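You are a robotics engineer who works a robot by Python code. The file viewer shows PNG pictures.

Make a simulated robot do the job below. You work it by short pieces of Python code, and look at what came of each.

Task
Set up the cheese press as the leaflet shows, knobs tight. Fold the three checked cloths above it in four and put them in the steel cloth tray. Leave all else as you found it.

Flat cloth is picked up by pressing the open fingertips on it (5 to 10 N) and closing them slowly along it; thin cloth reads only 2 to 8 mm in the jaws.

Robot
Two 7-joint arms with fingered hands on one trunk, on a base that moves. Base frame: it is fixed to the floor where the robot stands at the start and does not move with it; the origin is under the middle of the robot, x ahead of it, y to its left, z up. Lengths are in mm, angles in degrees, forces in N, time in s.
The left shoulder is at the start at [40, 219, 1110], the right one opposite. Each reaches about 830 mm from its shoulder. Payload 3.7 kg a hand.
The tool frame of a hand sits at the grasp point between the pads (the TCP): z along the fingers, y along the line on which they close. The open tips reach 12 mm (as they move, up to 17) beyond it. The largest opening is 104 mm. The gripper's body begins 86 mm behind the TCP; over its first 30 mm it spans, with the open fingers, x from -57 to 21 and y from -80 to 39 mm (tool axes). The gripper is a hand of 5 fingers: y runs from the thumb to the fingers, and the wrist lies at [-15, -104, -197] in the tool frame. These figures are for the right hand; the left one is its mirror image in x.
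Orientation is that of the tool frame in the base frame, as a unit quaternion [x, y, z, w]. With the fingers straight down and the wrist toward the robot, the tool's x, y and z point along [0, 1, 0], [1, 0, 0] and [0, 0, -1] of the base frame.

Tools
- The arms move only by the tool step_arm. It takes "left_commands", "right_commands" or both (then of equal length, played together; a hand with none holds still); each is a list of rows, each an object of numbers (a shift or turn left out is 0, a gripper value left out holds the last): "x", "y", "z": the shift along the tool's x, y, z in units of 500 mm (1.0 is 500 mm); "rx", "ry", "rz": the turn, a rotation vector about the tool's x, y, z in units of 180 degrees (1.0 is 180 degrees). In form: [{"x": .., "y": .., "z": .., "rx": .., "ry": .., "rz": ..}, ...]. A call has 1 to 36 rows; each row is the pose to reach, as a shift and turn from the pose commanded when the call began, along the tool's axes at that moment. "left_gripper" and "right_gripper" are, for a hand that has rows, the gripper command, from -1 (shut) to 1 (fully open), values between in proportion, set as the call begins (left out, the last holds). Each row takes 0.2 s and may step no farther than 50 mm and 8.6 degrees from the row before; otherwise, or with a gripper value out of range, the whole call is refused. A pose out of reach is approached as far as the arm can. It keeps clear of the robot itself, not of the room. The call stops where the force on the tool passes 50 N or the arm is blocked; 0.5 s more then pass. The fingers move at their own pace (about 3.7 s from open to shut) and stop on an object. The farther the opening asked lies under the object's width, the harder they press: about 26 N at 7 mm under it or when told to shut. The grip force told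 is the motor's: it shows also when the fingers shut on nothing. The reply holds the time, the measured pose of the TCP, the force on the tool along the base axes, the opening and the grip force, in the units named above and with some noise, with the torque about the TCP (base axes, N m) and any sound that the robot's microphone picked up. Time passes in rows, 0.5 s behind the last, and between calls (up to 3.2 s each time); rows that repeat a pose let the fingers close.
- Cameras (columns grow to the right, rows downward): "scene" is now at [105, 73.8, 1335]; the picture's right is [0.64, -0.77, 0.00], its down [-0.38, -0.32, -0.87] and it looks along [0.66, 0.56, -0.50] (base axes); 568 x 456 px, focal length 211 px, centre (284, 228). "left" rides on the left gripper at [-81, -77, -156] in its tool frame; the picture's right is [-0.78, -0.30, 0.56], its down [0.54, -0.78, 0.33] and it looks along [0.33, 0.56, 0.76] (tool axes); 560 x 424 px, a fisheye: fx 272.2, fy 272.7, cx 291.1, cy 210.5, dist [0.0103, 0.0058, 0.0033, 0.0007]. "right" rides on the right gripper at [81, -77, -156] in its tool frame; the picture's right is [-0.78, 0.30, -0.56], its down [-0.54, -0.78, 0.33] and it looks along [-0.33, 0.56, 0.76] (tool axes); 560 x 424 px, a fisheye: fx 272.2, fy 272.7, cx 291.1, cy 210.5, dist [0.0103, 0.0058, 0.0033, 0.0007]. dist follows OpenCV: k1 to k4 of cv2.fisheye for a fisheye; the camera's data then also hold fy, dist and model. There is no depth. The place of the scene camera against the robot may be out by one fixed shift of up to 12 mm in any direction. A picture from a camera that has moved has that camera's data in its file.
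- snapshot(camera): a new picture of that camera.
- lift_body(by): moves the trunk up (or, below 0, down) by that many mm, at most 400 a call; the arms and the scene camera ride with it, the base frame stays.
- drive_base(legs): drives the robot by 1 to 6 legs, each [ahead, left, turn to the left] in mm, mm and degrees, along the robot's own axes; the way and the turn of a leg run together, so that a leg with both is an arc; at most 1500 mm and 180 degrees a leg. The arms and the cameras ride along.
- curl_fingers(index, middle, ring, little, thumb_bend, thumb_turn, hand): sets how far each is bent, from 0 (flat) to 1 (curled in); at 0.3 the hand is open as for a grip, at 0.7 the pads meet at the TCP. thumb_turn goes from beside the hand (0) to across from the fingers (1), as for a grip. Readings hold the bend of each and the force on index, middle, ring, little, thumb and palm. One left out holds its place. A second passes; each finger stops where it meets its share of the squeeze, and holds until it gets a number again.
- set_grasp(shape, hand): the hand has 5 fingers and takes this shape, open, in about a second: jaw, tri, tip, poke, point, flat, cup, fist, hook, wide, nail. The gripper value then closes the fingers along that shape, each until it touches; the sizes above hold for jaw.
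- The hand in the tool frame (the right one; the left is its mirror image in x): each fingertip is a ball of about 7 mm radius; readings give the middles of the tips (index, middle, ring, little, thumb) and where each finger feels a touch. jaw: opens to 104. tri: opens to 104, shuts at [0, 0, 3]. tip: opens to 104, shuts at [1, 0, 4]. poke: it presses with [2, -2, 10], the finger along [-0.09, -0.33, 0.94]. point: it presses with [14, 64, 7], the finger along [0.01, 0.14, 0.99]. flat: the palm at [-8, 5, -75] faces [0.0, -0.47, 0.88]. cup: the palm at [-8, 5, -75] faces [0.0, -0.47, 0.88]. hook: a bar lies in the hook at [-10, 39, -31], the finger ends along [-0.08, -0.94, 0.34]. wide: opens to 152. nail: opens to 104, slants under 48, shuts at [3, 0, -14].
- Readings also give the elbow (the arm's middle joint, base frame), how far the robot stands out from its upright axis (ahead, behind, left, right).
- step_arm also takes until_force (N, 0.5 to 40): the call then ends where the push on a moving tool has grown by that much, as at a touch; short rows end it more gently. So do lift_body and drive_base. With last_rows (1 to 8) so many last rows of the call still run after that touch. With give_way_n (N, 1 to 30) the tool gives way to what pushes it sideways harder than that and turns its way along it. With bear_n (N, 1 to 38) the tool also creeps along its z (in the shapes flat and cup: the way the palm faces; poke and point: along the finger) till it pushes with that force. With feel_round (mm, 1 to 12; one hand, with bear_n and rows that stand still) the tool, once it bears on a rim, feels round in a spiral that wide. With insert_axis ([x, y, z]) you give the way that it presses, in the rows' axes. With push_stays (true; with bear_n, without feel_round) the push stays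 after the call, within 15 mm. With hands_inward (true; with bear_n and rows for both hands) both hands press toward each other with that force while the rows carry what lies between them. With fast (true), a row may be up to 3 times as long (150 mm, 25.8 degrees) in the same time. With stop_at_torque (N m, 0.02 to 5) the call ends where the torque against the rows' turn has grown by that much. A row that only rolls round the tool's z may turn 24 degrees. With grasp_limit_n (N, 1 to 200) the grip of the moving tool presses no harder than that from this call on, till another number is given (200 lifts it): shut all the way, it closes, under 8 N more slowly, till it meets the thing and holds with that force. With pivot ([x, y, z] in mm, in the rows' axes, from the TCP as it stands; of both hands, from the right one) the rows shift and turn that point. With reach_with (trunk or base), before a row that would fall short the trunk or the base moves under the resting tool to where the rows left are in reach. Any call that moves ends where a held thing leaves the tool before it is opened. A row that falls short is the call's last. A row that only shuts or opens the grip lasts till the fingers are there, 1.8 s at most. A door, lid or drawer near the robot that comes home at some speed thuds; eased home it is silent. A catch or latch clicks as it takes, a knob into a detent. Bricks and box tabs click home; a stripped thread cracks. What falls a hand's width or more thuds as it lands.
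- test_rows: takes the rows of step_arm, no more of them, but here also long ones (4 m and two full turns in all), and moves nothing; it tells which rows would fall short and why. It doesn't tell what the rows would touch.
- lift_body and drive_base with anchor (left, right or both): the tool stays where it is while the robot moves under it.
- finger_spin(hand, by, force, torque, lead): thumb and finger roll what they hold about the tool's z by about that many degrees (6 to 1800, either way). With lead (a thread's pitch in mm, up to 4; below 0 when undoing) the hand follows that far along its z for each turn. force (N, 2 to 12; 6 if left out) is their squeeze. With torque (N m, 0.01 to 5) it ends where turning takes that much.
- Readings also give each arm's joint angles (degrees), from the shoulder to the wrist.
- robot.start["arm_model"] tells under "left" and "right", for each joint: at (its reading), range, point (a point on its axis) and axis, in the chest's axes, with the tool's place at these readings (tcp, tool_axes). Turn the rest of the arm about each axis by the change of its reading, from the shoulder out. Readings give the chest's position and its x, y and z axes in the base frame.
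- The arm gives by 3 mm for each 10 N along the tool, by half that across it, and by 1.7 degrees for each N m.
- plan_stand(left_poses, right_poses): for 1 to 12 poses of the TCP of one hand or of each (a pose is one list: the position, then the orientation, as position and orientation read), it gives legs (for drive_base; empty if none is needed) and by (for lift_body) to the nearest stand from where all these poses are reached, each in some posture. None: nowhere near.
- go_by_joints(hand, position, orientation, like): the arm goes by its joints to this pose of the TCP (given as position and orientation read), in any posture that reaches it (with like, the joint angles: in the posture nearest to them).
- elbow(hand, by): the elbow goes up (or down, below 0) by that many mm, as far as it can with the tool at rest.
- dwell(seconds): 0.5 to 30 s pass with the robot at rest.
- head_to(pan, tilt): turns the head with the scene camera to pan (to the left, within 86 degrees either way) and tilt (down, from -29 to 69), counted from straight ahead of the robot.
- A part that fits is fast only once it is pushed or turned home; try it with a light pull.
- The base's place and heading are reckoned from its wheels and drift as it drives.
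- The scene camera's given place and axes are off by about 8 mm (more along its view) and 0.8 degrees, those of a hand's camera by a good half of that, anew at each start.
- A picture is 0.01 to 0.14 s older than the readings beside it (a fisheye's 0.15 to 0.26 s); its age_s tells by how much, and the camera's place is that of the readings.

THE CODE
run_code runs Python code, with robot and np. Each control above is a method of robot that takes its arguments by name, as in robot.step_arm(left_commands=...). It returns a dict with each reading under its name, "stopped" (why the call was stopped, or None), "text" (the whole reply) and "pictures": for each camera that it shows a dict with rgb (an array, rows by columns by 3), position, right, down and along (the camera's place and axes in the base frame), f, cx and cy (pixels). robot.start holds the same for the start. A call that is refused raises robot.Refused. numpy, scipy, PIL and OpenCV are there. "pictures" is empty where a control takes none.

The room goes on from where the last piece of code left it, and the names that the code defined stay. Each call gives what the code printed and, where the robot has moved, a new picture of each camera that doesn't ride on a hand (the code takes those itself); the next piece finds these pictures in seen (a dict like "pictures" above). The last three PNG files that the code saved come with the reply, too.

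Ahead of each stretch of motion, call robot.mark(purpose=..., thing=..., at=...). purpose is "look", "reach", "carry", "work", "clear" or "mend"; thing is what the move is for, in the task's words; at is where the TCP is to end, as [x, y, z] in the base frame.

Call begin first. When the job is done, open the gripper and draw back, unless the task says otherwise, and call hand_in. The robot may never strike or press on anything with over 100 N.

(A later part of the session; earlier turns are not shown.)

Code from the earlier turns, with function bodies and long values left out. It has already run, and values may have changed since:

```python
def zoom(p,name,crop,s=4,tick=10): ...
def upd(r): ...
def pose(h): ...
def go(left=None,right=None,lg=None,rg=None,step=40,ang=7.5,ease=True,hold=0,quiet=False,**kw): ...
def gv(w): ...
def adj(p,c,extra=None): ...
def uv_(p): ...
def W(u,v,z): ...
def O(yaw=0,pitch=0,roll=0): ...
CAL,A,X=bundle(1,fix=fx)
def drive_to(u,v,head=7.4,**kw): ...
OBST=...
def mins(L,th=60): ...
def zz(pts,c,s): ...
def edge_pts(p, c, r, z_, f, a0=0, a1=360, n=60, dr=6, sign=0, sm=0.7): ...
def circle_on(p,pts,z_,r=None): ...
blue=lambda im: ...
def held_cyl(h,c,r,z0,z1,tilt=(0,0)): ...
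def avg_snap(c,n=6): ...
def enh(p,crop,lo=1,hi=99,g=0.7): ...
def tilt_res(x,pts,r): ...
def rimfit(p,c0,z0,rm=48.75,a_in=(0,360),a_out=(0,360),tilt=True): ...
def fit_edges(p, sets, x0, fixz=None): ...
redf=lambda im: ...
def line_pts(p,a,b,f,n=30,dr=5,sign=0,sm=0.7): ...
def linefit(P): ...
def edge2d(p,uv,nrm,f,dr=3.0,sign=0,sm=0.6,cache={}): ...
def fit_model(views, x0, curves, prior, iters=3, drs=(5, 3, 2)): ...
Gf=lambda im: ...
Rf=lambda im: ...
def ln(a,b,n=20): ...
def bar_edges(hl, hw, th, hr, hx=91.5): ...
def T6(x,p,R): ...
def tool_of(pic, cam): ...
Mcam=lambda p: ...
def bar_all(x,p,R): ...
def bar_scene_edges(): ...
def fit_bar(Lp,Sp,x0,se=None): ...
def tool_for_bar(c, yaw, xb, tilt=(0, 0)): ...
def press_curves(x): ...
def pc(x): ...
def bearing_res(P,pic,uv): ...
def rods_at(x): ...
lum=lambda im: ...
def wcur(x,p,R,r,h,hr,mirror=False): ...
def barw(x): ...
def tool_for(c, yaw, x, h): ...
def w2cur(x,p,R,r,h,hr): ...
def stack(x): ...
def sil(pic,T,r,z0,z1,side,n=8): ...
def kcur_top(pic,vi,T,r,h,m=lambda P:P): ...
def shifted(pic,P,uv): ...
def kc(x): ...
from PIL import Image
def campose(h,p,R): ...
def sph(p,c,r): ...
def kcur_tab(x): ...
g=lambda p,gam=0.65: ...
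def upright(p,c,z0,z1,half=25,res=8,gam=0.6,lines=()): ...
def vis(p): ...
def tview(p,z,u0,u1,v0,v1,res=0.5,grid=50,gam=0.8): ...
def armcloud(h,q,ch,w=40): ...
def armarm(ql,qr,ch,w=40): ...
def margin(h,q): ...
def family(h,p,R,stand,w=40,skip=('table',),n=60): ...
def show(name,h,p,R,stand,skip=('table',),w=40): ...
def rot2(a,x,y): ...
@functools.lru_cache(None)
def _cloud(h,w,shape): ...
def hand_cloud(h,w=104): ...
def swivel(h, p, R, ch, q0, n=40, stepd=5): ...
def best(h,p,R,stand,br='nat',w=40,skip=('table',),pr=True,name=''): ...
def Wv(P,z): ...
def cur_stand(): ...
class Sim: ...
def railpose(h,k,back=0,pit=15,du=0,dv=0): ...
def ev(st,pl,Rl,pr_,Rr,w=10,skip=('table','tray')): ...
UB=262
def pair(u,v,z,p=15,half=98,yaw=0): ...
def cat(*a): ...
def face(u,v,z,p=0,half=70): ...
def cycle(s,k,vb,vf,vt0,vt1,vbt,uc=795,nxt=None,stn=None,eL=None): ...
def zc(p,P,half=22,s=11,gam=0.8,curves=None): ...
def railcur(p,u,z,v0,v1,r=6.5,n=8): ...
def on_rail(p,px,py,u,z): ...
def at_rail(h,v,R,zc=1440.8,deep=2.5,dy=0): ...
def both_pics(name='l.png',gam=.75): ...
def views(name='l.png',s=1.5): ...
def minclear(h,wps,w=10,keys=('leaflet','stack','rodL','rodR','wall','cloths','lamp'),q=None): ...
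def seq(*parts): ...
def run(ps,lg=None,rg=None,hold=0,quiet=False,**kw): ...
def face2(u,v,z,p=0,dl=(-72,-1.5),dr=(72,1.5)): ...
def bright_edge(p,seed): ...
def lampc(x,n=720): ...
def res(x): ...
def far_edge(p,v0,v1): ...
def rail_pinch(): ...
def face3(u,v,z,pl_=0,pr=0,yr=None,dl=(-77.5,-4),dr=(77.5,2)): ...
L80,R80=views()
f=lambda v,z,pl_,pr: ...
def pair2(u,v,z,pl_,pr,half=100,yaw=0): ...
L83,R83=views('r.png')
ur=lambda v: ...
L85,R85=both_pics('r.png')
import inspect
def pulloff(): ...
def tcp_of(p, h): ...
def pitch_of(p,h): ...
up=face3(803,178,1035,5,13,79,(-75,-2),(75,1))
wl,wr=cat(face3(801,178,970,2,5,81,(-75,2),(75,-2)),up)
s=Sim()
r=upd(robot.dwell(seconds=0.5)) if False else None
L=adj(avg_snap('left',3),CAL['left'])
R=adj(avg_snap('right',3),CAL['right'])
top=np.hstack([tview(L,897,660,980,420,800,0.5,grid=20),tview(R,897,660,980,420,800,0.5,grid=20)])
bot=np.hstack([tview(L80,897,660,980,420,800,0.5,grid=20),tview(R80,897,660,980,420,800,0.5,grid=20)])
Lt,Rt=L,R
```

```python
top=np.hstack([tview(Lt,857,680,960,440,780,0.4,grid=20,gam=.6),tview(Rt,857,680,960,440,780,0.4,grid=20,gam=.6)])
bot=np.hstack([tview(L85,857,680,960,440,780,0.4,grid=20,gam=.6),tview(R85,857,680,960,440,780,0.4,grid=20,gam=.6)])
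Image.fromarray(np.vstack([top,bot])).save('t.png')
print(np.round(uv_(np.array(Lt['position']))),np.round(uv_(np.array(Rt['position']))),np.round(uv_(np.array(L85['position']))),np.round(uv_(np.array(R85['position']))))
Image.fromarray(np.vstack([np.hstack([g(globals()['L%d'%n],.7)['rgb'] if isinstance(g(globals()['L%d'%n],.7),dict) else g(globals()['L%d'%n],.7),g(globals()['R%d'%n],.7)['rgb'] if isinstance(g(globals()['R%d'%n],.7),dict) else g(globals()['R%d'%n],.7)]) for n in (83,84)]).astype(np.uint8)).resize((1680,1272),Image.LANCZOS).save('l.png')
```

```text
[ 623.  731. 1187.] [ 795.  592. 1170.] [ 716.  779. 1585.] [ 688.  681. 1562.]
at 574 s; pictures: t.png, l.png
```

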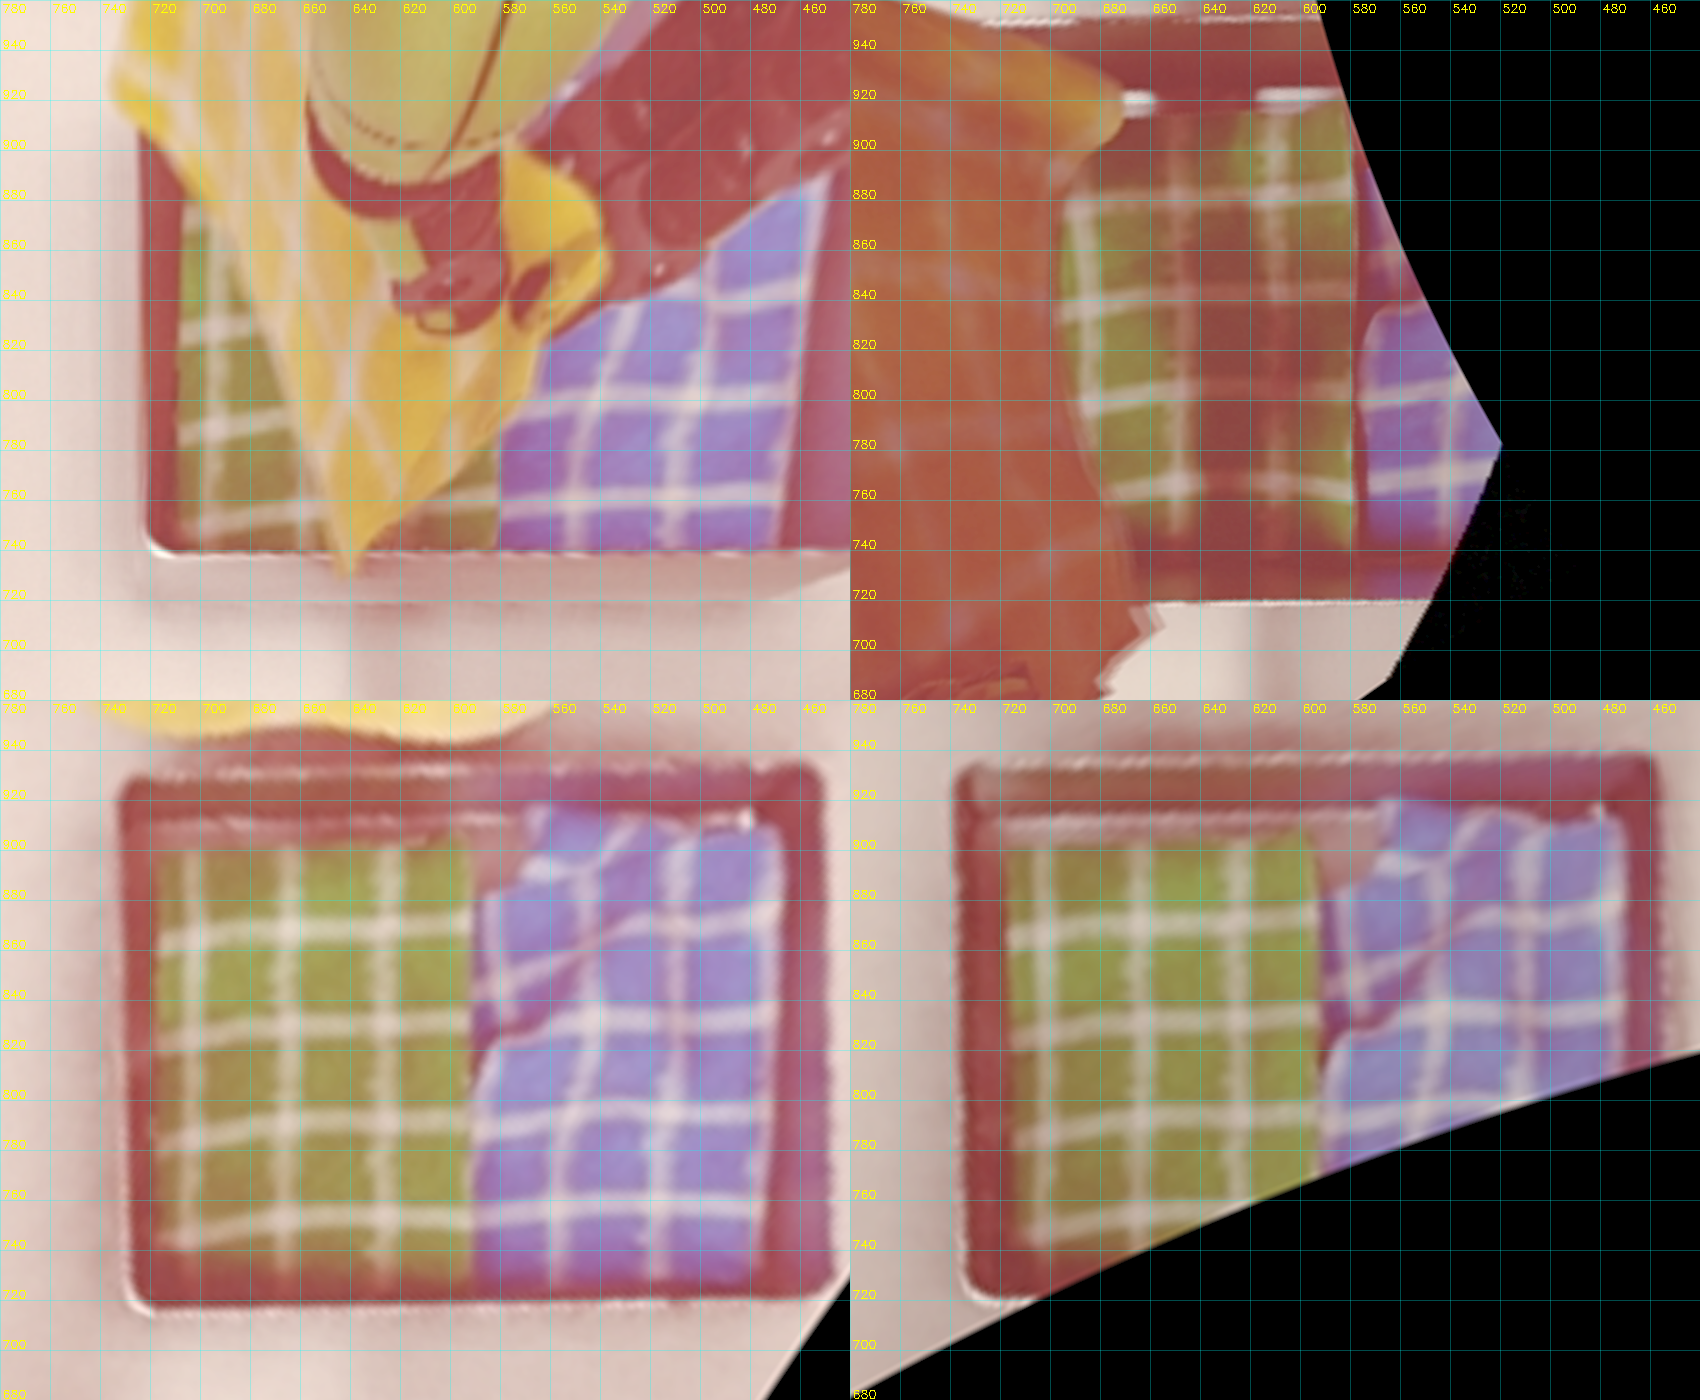

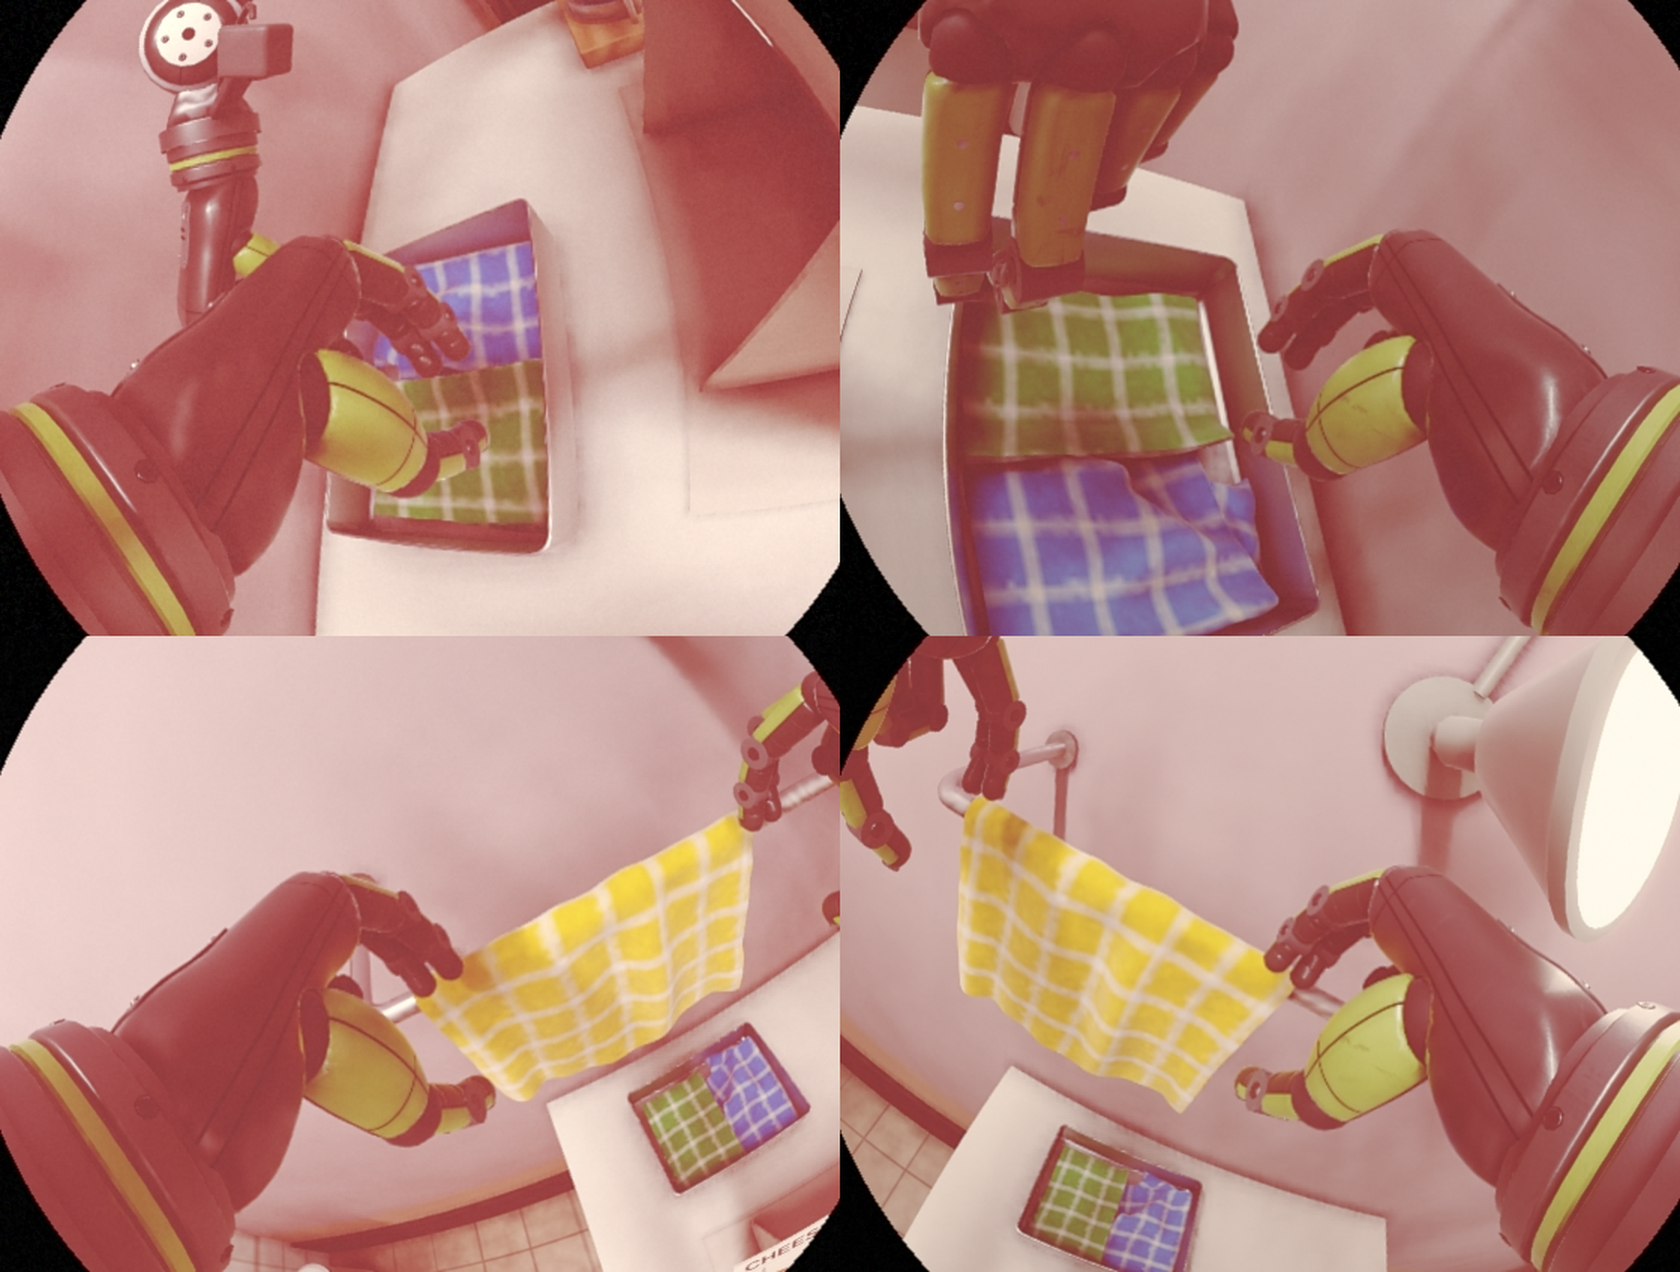

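```python
dl=(-75,6); dr=(75,2)
f=lambda v,z,pl_,pr: face3(829,v,z,pl_,pr,79,dl,dr)
s=Sim(); s.w=8
s.move('a',*cat(f(740,1030,5,11),f(758,1010,4,9),f(758,982,3,6)))
s.move('b',*cat(f(725,972,2,4),f(680,940,1,2),f(650,916,0,0)))
s.move('c',*f(607,898,0,0))
s.w=28
s.move('d',*f(595,898,0,0))
s.move('e',*f(595,990,0,0))
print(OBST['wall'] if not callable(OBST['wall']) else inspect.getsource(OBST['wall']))
```

```text
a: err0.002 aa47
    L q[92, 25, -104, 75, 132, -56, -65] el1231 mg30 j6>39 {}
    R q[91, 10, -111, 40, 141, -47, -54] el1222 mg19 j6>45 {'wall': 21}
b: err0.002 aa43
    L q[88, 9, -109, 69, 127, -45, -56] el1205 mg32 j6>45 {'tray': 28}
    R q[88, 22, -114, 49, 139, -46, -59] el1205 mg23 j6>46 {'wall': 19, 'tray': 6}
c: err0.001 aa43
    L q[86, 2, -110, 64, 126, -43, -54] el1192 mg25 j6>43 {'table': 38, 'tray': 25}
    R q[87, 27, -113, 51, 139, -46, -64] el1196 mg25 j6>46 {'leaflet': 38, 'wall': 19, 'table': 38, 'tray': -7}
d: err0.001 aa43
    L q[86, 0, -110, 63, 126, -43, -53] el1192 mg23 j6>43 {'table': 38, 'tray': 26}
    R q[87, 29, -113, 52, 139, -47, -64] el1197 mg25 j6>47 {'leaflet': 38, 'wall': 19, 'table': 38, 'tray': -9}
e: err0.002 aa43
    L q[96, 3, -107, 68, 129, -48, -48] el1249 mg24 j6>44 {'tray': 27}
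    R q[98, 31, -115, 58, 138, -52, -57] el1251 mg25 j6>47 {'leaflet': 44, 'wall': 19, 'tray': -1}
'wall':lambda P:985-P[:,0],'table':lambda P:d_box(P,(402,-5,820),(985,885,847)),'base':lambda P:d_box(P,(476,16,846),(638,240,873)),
at 574 s; pictures: none, as the robot has not moved
```

```python
f=lambda v,z,pl_,pr: face3(827.5,v,z,pl_,pr,80,dl,dr)
robot.mark(purpose='carry',thing='yellow checked cloth',at=[float(x) for x in f(607,899,0,0)[1][0][0]])
ps=seq((*cat(f(740,1030,5,11),f(758,1010,4,9),f(758,982,3,6)),dict(step=16,ang=5)),(*cat(f(725,972,2,4),f(680,940,1,2),f(650,918,0,0)),dict(step=12,ang=5)))
r=run(ps,hold=1)
print([np.round(uv_(pose(h)[0]),1) for h in ('left','right')])
L,R=views('l.png')
```

```text
t 579.2 stopped: None
left p [661.1, 749.4, 918.0] y [ 0.21 -0.98  0.01] z [ 0.   -0.01 -1.  ] F [1.0, 0.3, 0.0] T [-0.03, 0.01, -0.01] w 8.9 gf 13.9 ff [0.0, 0.1, 0.0, 0.0, 0.1, 0.0] q [88.4, 9.0, -108.7, 69.5, 127.0, -45.3, -55.8] el [420.9, 1016.9, 1207.1]
right p [810.6, 764.2, 917.8] y [ 0.04  1.   -0.  ] z [-0. -0. -1.] F [-1.3, 0.3, 0.5] T [-0.08, -0.04, 0.01] w 0.0 gf 13.9 ff [0.0, 0.1, 0.0, 0.0, 0.1, 0.1] q [85.3, 23.4, -104.5, 49.3, 128.6, -49.8, -56.7] el [605.7, 468.8, 1193.0]
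  >> left joints allow a turn about the tool's z of: [50.0, -30.0]
  >> right joints allow a turn about the tool's z of: [30.0, -20.0]
[array([752.1, 658. , 918. ]), array([902.3, 653.4, 917.8])]
at 579 s; pictures: scene, l.png
```

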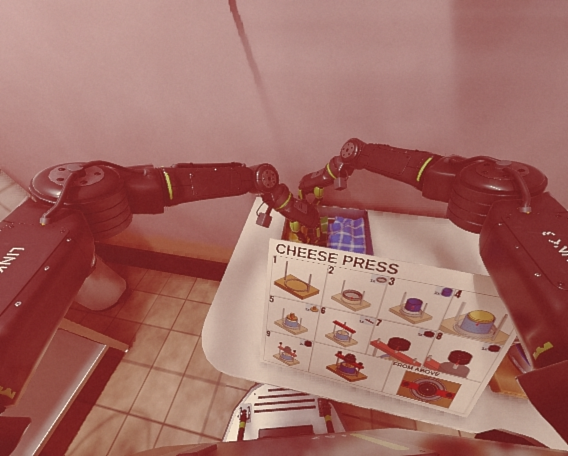

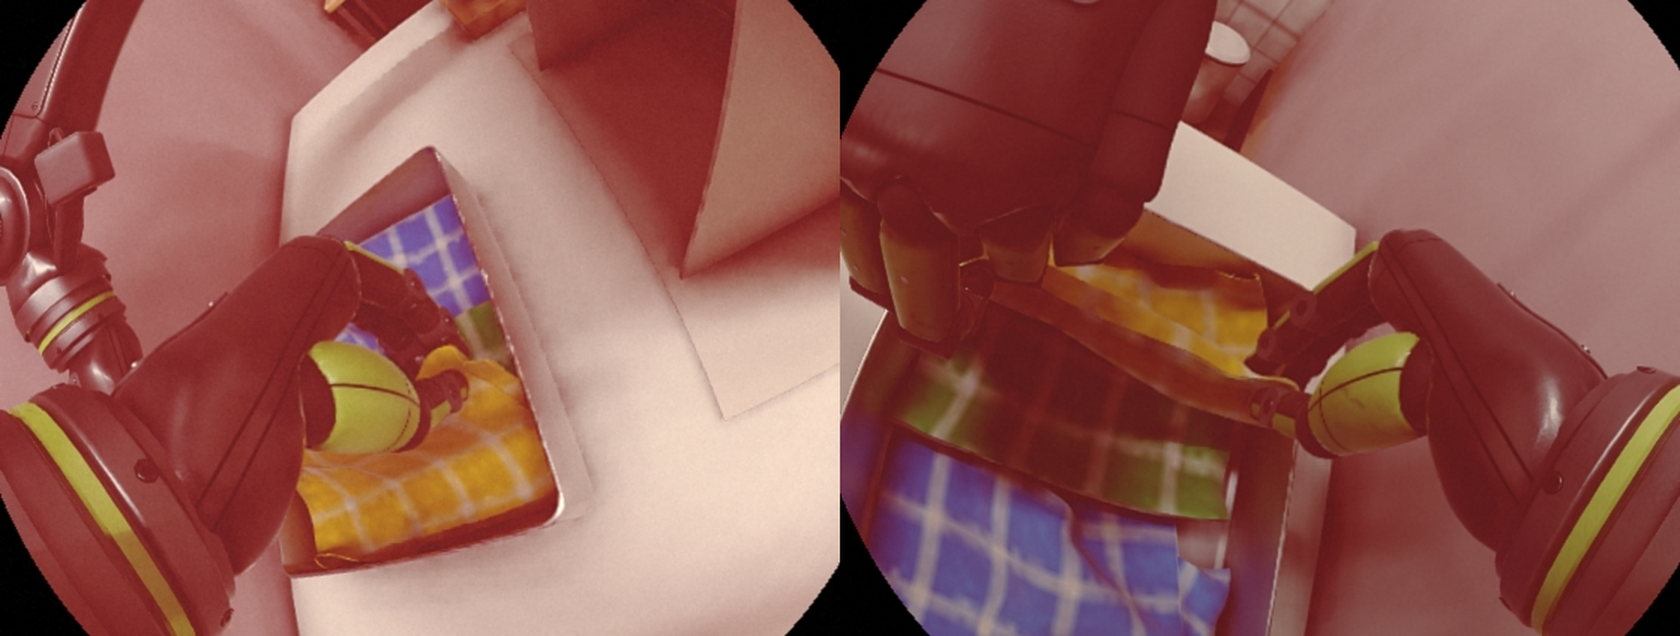

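```python
r=go(*f(608,899,0,0),step=9,hold=1)
print([np.round(uv_(pose(h)[0]),1) for h in ('left','right')])
L,R=views('l.png')
Image.fromarray(np.hstack([tview(L,868,680,960,440,780,0.4,grid=20,gam=.6),tview(R,868,680,960,440,780,0.4,grid=20,gam=.6)])).save('t.png')
```

```text
t 581.2 stopped: None
left p [667.9, 705.4, 898.6] y [ 0.22 -0.98 -0.  ] z [-0. -0. -1.] F [0.3, 0.1, -0.2] T [-0.02, -0.01, 0.0] w 8.9 gf 13.9 ff [0.0, 0.0, 0.1, 0.0, 0.0, 0.0] q [85.8, 1.8, -108.9, 63.9, 125.3, -43.8, -53.3] el [434.8, 980.1, 1191.9]
right p [816.8, 721.2, 899.3] y [ 0.04  1.   -0.  ] z [-0. -0. -1.] F [-0.2, 0.6, 0.4] T [-0.1, 0.04, 0.06] w 0.0 gf 14.1 ff [0.0, 0.1, 0.1, 0.1, 0.0, 0.1] q [83.9, 28.5, -105.3, 51.2, 130.8, -49.5, -61.6] el [604.0, 441.2, 1186.0]
  >> left joints allow a turn about the tool's z of: [40.0, -30.0]
  >> right joints allow a turn about the tool's z of: [30.0, -20.0]
[array([753.2, 613.5, 898.6]), array([902.9, 610. , 899.3])]
at 581 s; pictures: scene, l.png, t.png
```

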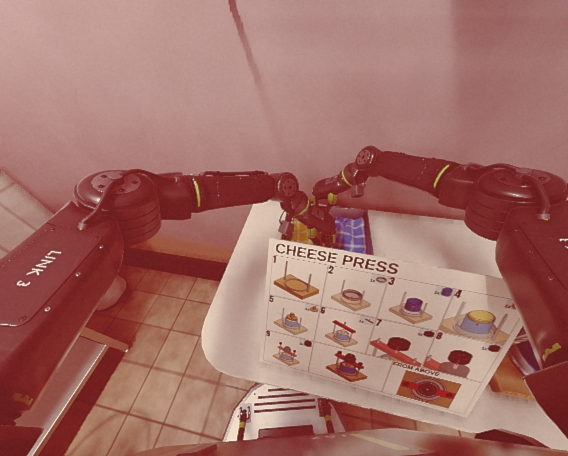

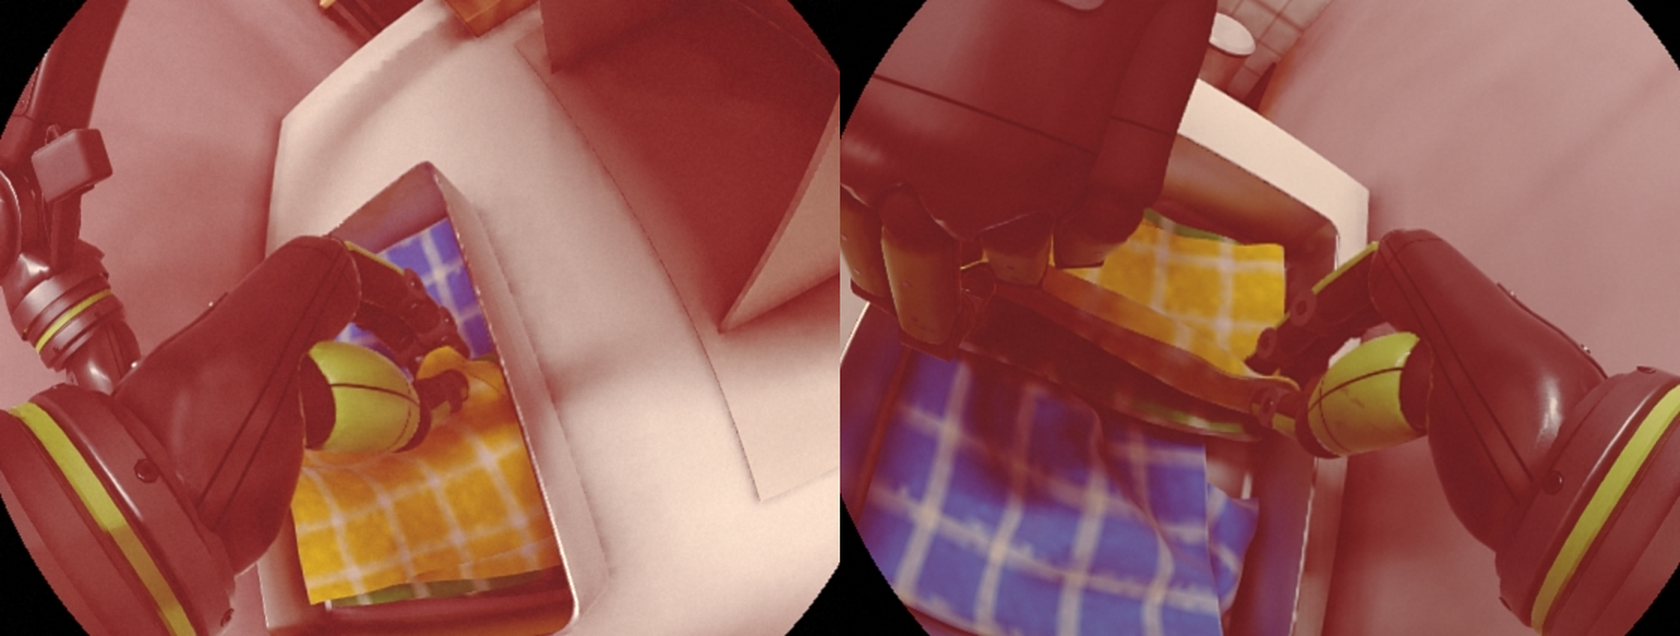

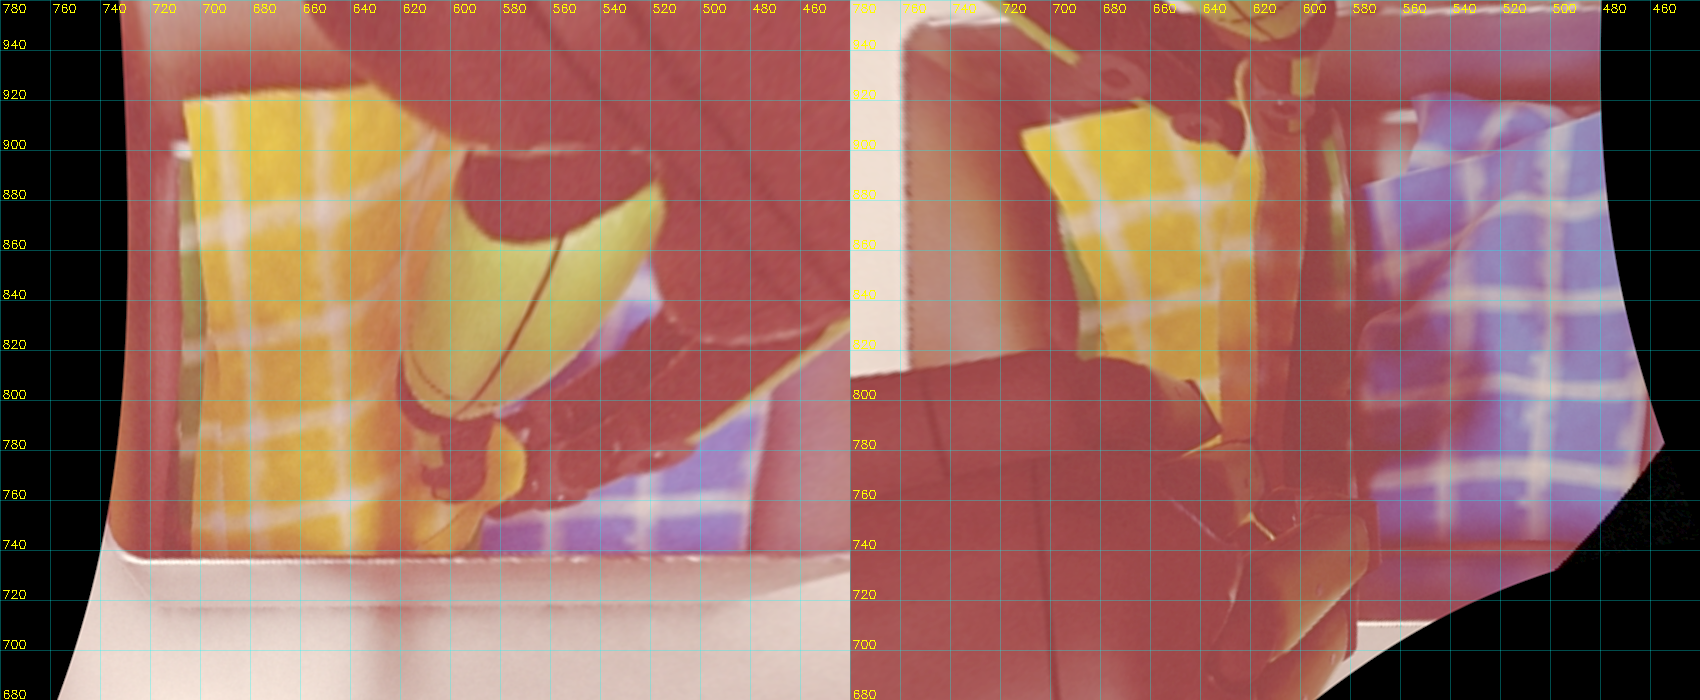

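```python
relp=face3(827,608,899,0,0,80,(-75,6-21),(74,2-16))
upp=face3(824,606,925,0,0,80,(-75,6-21),(74,2-16))
upp2=face3(815,610,995,3,8,79,(-75,6-21),(74,2-16))
s=Sim(); s.w=28
s.move('rel',*relp); s.move('up',*cat(upp,upp2))
robot.mark(purpose='clear',thing='yellow checked cloth',at=[float(x) for x in upp2[1][0][0]])
ps=seq((*relp,dict(n=6,ease=False)),(*cat(upp,upp2),dict(step=14,ang=5)))
r=run(ps,lg=gv(28),rg=gv(28),hold=2)
L=adj(avg_snap('left',3),CAL['left']); R=adj(avg_snap('right',3),CAL['right'])
Image.fromarray(np.hstack([L['rgb'],R['rgb']]).astype(np.uint8)).resize((1680,636),Image.LANCZOS).save('l.png')
Image.fromarray(np.hstack([tview(L,868,680,960,440,780,0.4,grid=20,gam=.6),tview(R,868,680,960,440,780,0.4,grid=20,gam=.6)])).save('t.png')
Le,Re=L,R
```

```text
rel: err0.001 aa41
    L q[86, -1, -109, 63, 125, -43, -52] el1191 mg22 j6>43 {'table': 39, 'tray': 24}
    R q[84, 31, -105, 53, 131, -49, -62] el1184 mg33 j6>49 {'leaflet': 28, 'wall': 22, 'table': 39, 'tray': -5}
up: err0.002 aa41
    L q[96, 5, -105, 74, 128, -45, -46] el1247 mg23 j6>43 {'leaflet': 43, 'tray': 24}
    R q[92, 40, -103, 67, 133, -49, -57] el1224 mg31 j6>49 {'leaflet': 34, 'wall': 24, 'tray': 2}
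t 585.1 stopped: None
left p [656.8, 685.2, 994.8] y [ 0.22 -0.98  0.05] z [ 0.01 -0.04 -1.  ] F [0.2, -0.2, -0.6] T [-0.02, 0.03, -0.04] w 28.5 gf 0.2 ff [0.0, 0.1, 0.0, 0.0, 0.0, 0.0] q [95.8, 4.6, -105.5, 73.5, 127.2, -45.1, -44.8] el [430.0, 994.0, 1250.1]
right p [804.8, 705.2, 994.2] y [0.07 0.99 0.15] z [ 0.01  0.15 -0.99] F [-0.3, 0.4, 0.1] T [-0.04, -0.03, -0.01] w 27.7 gf 0.0 ff [0.1, 0.0, 0.0, 0.0, 0.0, 0.0] q [91.5, 40.6, -102.3, 67.3, 132.7, -48.4, -57.0] el [593.9, 376.1, 1226.1]
  >> left joints allow a turn about the tool's z of: [50.0, -40.0]
  >> right joints allow a turn about the tool's z of: [30.0, -40.0]
at 585 s; pictures: scene, l.png, t.png
```

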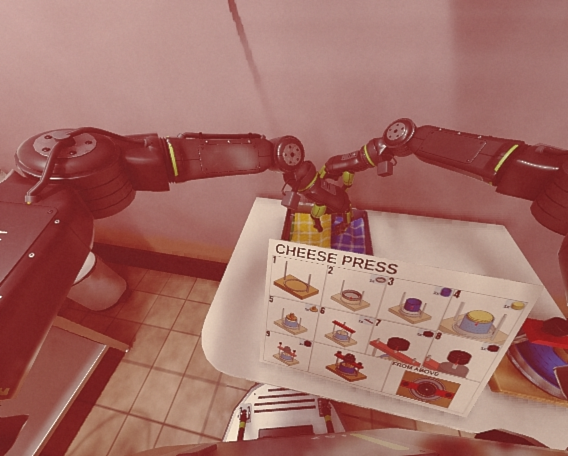

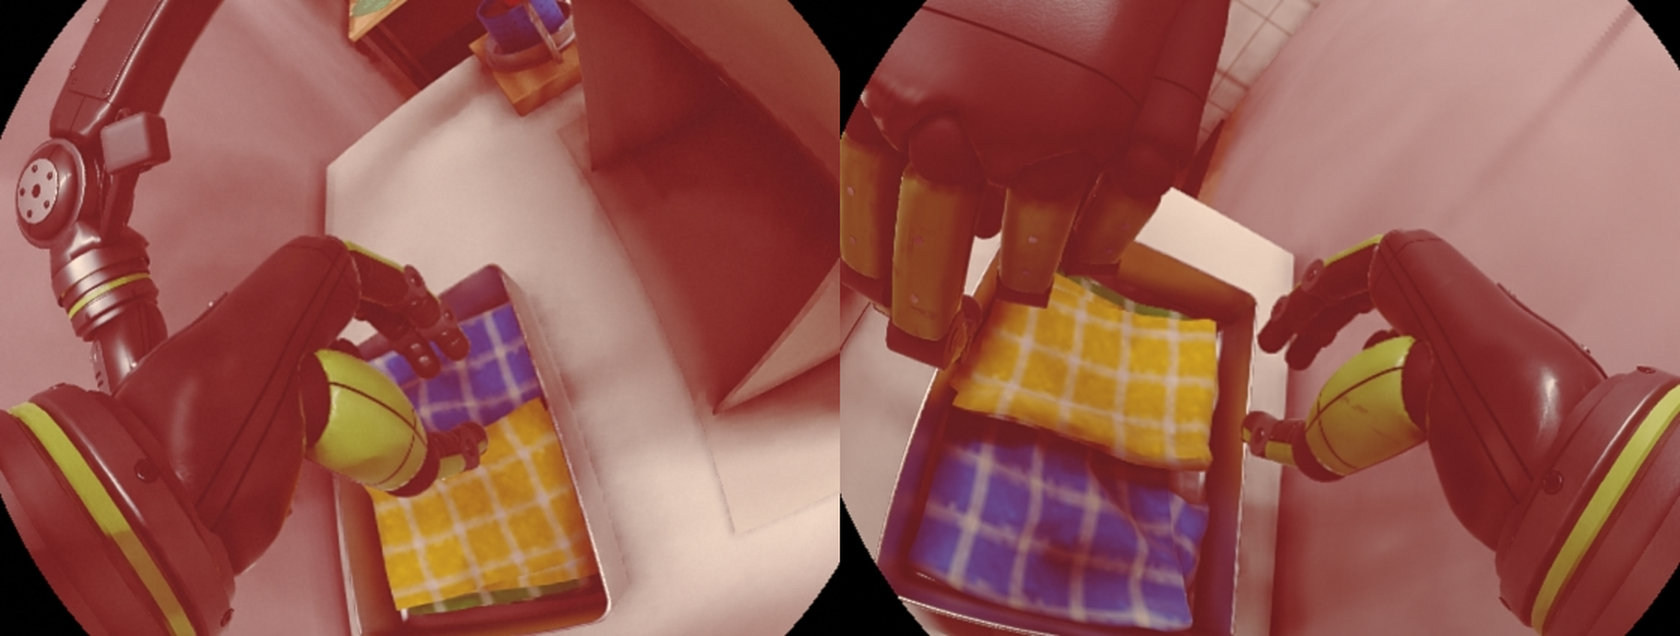

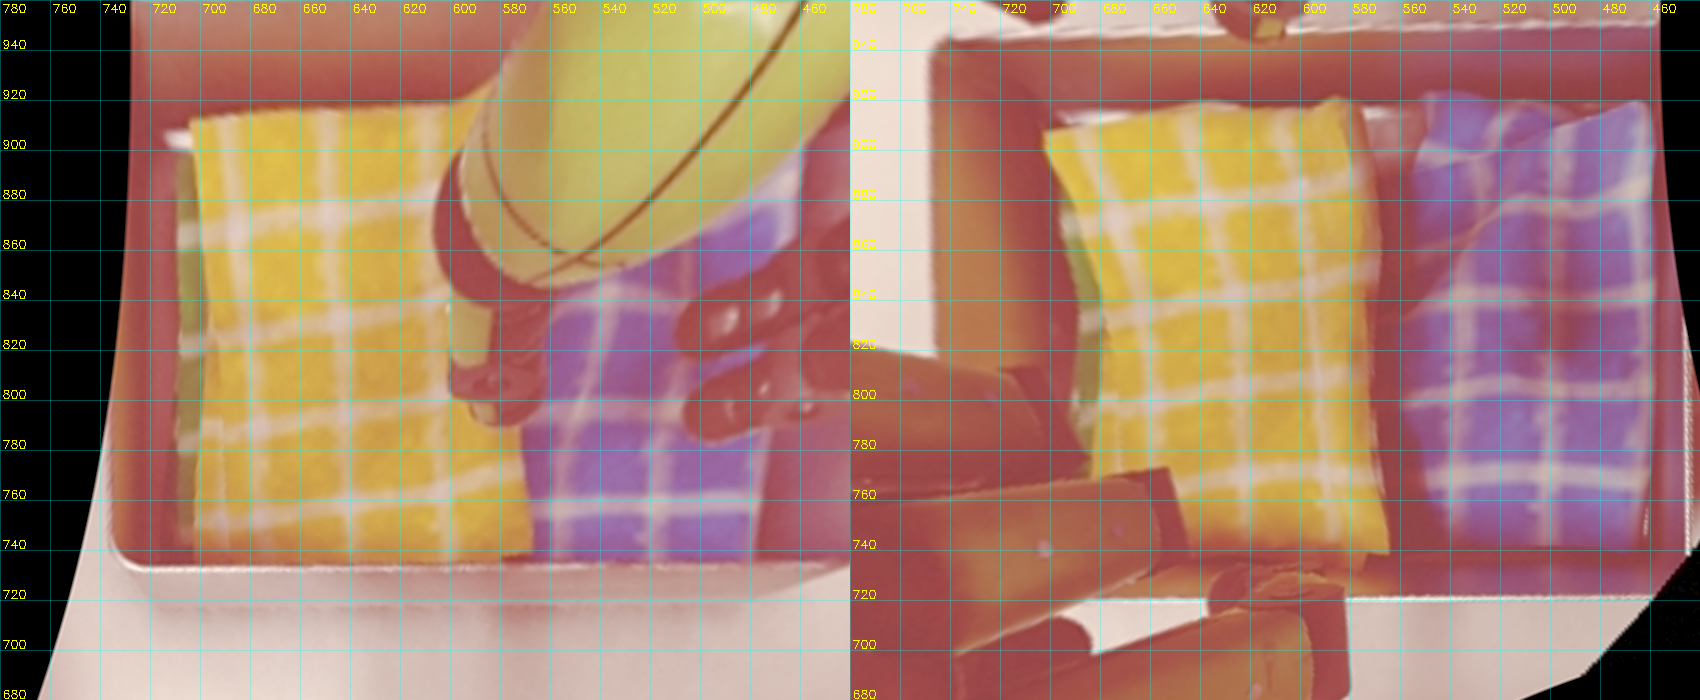

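```python
R=adj(avg_snap('right',8),CAL['right']); Re=R
a=zoom(g(R,.55),None,(30,260,290,424),6)
b=zoom(g(R83,.55),None,(60,270,320,424),6)
Image.fromarray(np.vstack([a,b])).save('l.png')
print(np.round(uv_(np.array(R['position']))),np.round(uv_(np.array(R83['position']))))
```

```text
[ 789.  509. 1137.] [ 743.  546. 1115.]
at 585 s; pictures: l.png
```

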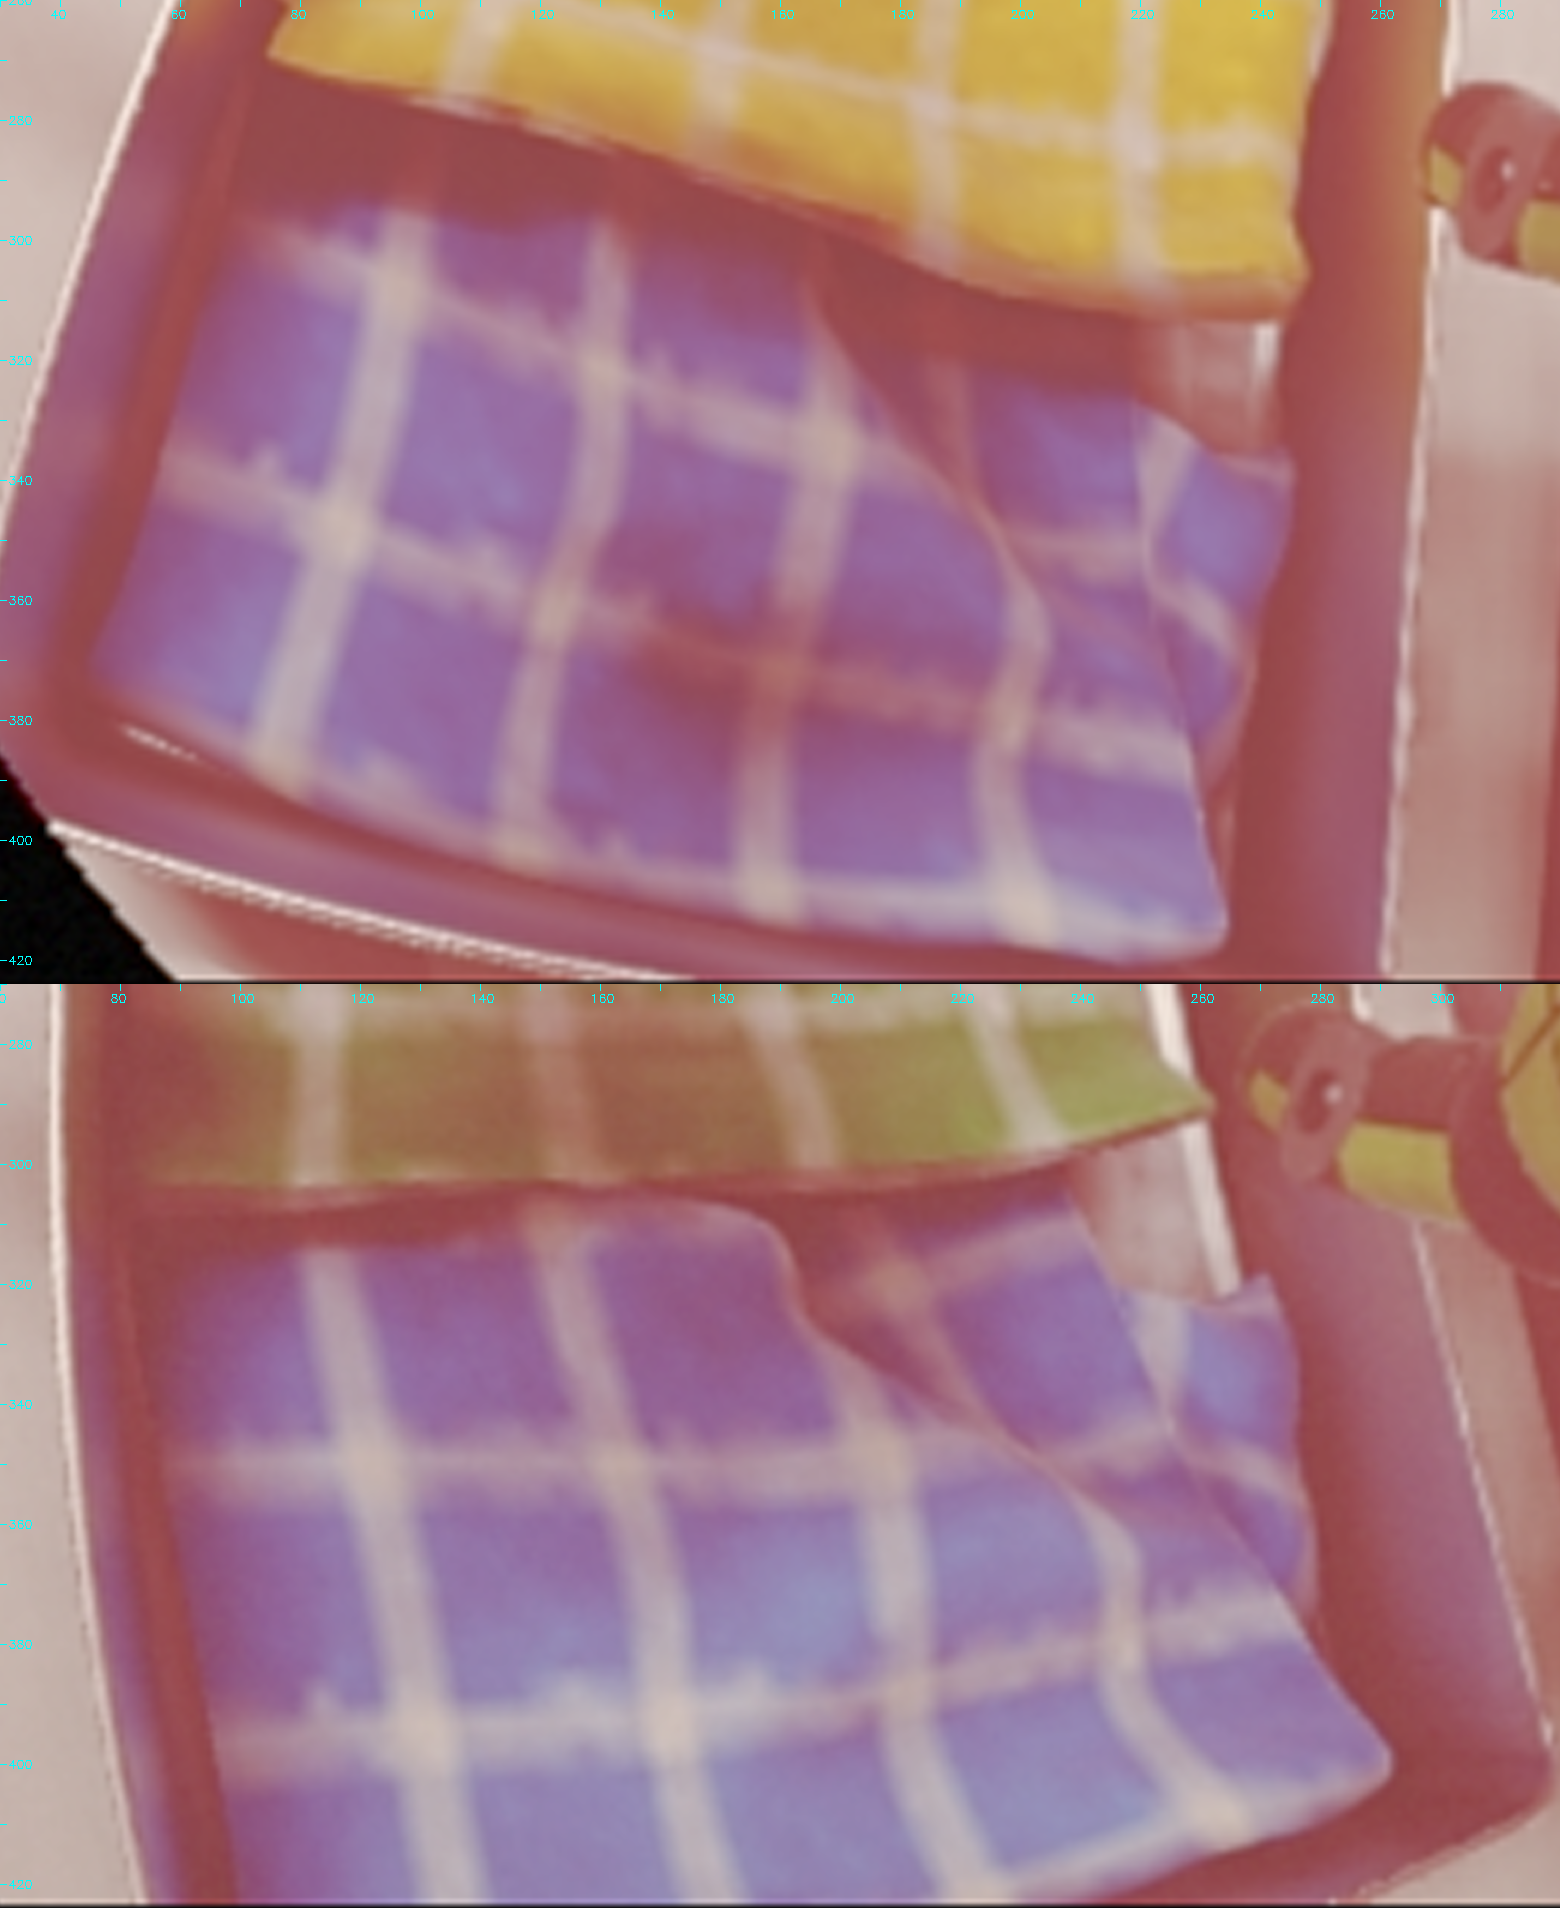

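```python
def show(w): return [np.round(uv_(x[0])).tolist() for x in w]
for nm in ('rel','up1','up2'):
    x=globals()[nm]; print(nm,show(x[0]),show(x[1]))
w1=([(W(742,625,1060),O(-68,5,-2))],[(W(865,570,1060),O(62,10,2))])
w2=([(W(735,690,1140),O(-30,7,-6))],[(W(800,545,1140),O(35,10,6))])
w3=pair(680,640,1215,8,125,yaw=13)
s=Sim(); s.w=60
s.move('1',*w1); s.w=104; s.move('2',*w2); s.move('3',*w3)
s.drive('back',UB-200,590,20.9)
print([np.round(uv_(s.pose(h)[0])) for h in ('left','right')])
```

```text
rel [[740.0, 605.0, 886.0]] [[892.0, 611.0, 885.0]]
up1 [[740.0, 605.0, 926.0], [730.0, 650.0, 990.0]] [[892.0, 611.0, 925.0], [868.0, 600.0, 975.0]]
up2 [[712.0, 720.0, 1080.0], [700.0, 800.0, 1180.0], [705.0, 821.0, 1370.0], [735.0, 821.0, 1460.0], [772.0, 821.0, 1472.0]] [[780.0, 570.0, 1030.0], [700.0, 600.0, 1180.0], [705.0, 621.0, 1370.0], [735.0, 621.0, 1455.0], [770.0, 621.0, 1465.0]]
1: err0.001 aa49
    L q[107, 13, -110, 85, 127, -37, -24] el1310 mg29 j6>37 {}
    R q[107, 51, -113, 87, 122, -37, -27] el1276 mg32 j6>37 {'wall': 39}
2: err0.002 aa55
    L q[140, 13, -135, 104, 123, -16, 28] el1455 mg12 j6>16 {}
    R q[137, 58, -131, 113, 91, -38, 36] el1346 mg16 j6>33 {}
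3: err0.002 aa79
    L q[168, 17, -137, 125, 101, -36, 96] el1521 mg2 j6>10 {}
    R q[158, 63, -129, 130, 90, -63, 69] el1366 mg12 j6>39 {}
back: err0.000 aa91
    L q[168, 17, -137, 125, 101, -36, 96] el1521 mg2 j6>36 {}
    R q[158, 63, -129, 130, 90, -63, 69] el1366 mg12 j6>63 {}
[array([ 450.,  726., 1215.]), array([ 508.,  482., 1215.])]
at 585 s; pictures: none, as the robot has not moved
```

```python
w1=([(W(740,630,1055),O(-68,6,-2))],[(W(862,570,1055),O(62,10,2))])
for (w2,w3) in [(([(W(725,720,1120),O(-35,15,-4))],[(W(800,540,1120),O(38,18,4))]),([(W(690,830,1180),O(-5,30,-5))],[(W(740,500,1180),O(22,30,5))])),
                (([(W(725,720,1120),O(-40,12,0))],[(W(800,540,1120),O(40,15,0))]),([(W(680,820,1180),O(-15,25,0))],[(W(735,500,1180),O(28,28,0))]))]:
    s=Sim(); s.w=60
    s.move('1',*w1); s.w=104; s.move('2',*w2); s.move('3',*w3); print()
```

```text
1: err0.001 aa49
    L q[106, 14, -110, 87, 126, -35, -24] el1305 mg29 j6>35 {}
    R q[106, 51, -113, 88, 122, -37, -26] el1275 mg32 j6>37 {'wall': 39}
2: err0.002 aa62
    L q[143, 17, -145, 113, 157, 2, -16] el1458 mg2 j6>0 {}
    R q[133, 64, -132, 119, 74, -31, 42] el1316 mg15 j6>26 {}
3: err0.328 aa113
    L q[133, 54, -145, 135, 162, 39, -46] el1347 mg2 j6>2 {}
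    R q[143, 82, -126, 142, 51, -52, 68] el1265 mg2 j6>32 {}

1: err0.001 aa49
    L q[106, 14, -110, 87, 126, -35, -24] el1305 mg29 j6>35 {}
    R q[106, 51, -113, 88, 122, -37, -26] el1275 mg32 j6>37 {'wall': 39}
2: err0.001 aa62
    L q[140, 18, -141, 111, 115, -6, 20] el1450 mg6 j6>6 {}
    R q[135, 61, -132, 118, 76, -34, 40] el1330 mg15 j6>28 {}
3: err0.002 aa109
    L q[144, 49, -130, 134, 51, -38, 84] el1396 mg2 j6>2 {}
    R q[147, 81, -128, 141, 57, -52, 60] el1272 mg3 j6>35 {}
at 585 s; pictures: none, as the robot has not moved
```

```python
w1=([(W(740,630,1055),O(-72,2,-4))],[(W(862,570,1055),O(62,8,4))])
w2=([(W(735,700,1110),O(-50,0,-10))],[(W(815,540,1110),O(45,6,8))])
w3=([(W(725,770,1160),O(-25,0,-14))],[(W(765,510,1160),O(28,5,12))])
s=Sim(); s.w=60
s.move('1',*w1); s.w=104; s.move('2',*w2); s.move('3',*w3)
wl,wr=cat(w1,w2,w3)
print(minclear('left',wl,104),minclear('right',wr,104))
ps=seq((wl,wr,dict(step=24,ang=7)))
print(len(ps['left']))
```

```text
1: err0.002 aa49
    L q[105, 11, -107, 80, 129, -45, -30] el1298 mg28 j6>44 {}
    R q[106, 50, -112, 85, 124, -40, -27] el1275 mg32 j6>40 {'wall': 38}
2: err0.002 aa58
    L q[117, 22, -114, 90, 131, -42, -8] el1353 mg33 j6>42 {}
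    R q[125, 58, -124, 103, 109, -40, 8] el1318 mg23 j6>38 {}
3: err0.002 aa85
    L q[133, 31, -126, 100, 128, -37, 18] el1407 mg21 j6>37 {}
    R q[142, 66, -128, 117, 98, -50, 38] el1327 mg19 j6>40 {}
{'leaflet': 55, 'stack': 397, 'rodL': 346, 'rodR': 513, 'wall': 175, 'cloths': 931, 'lamp': 321} {'leaflet': 63, 'stack': 162, 'rodL': 157, 'rodR': 254, 'wall': 38, 'cloths': 931, 'lamp': 222}
12
at 585 s; pictures: none, as the robot has not moved
```

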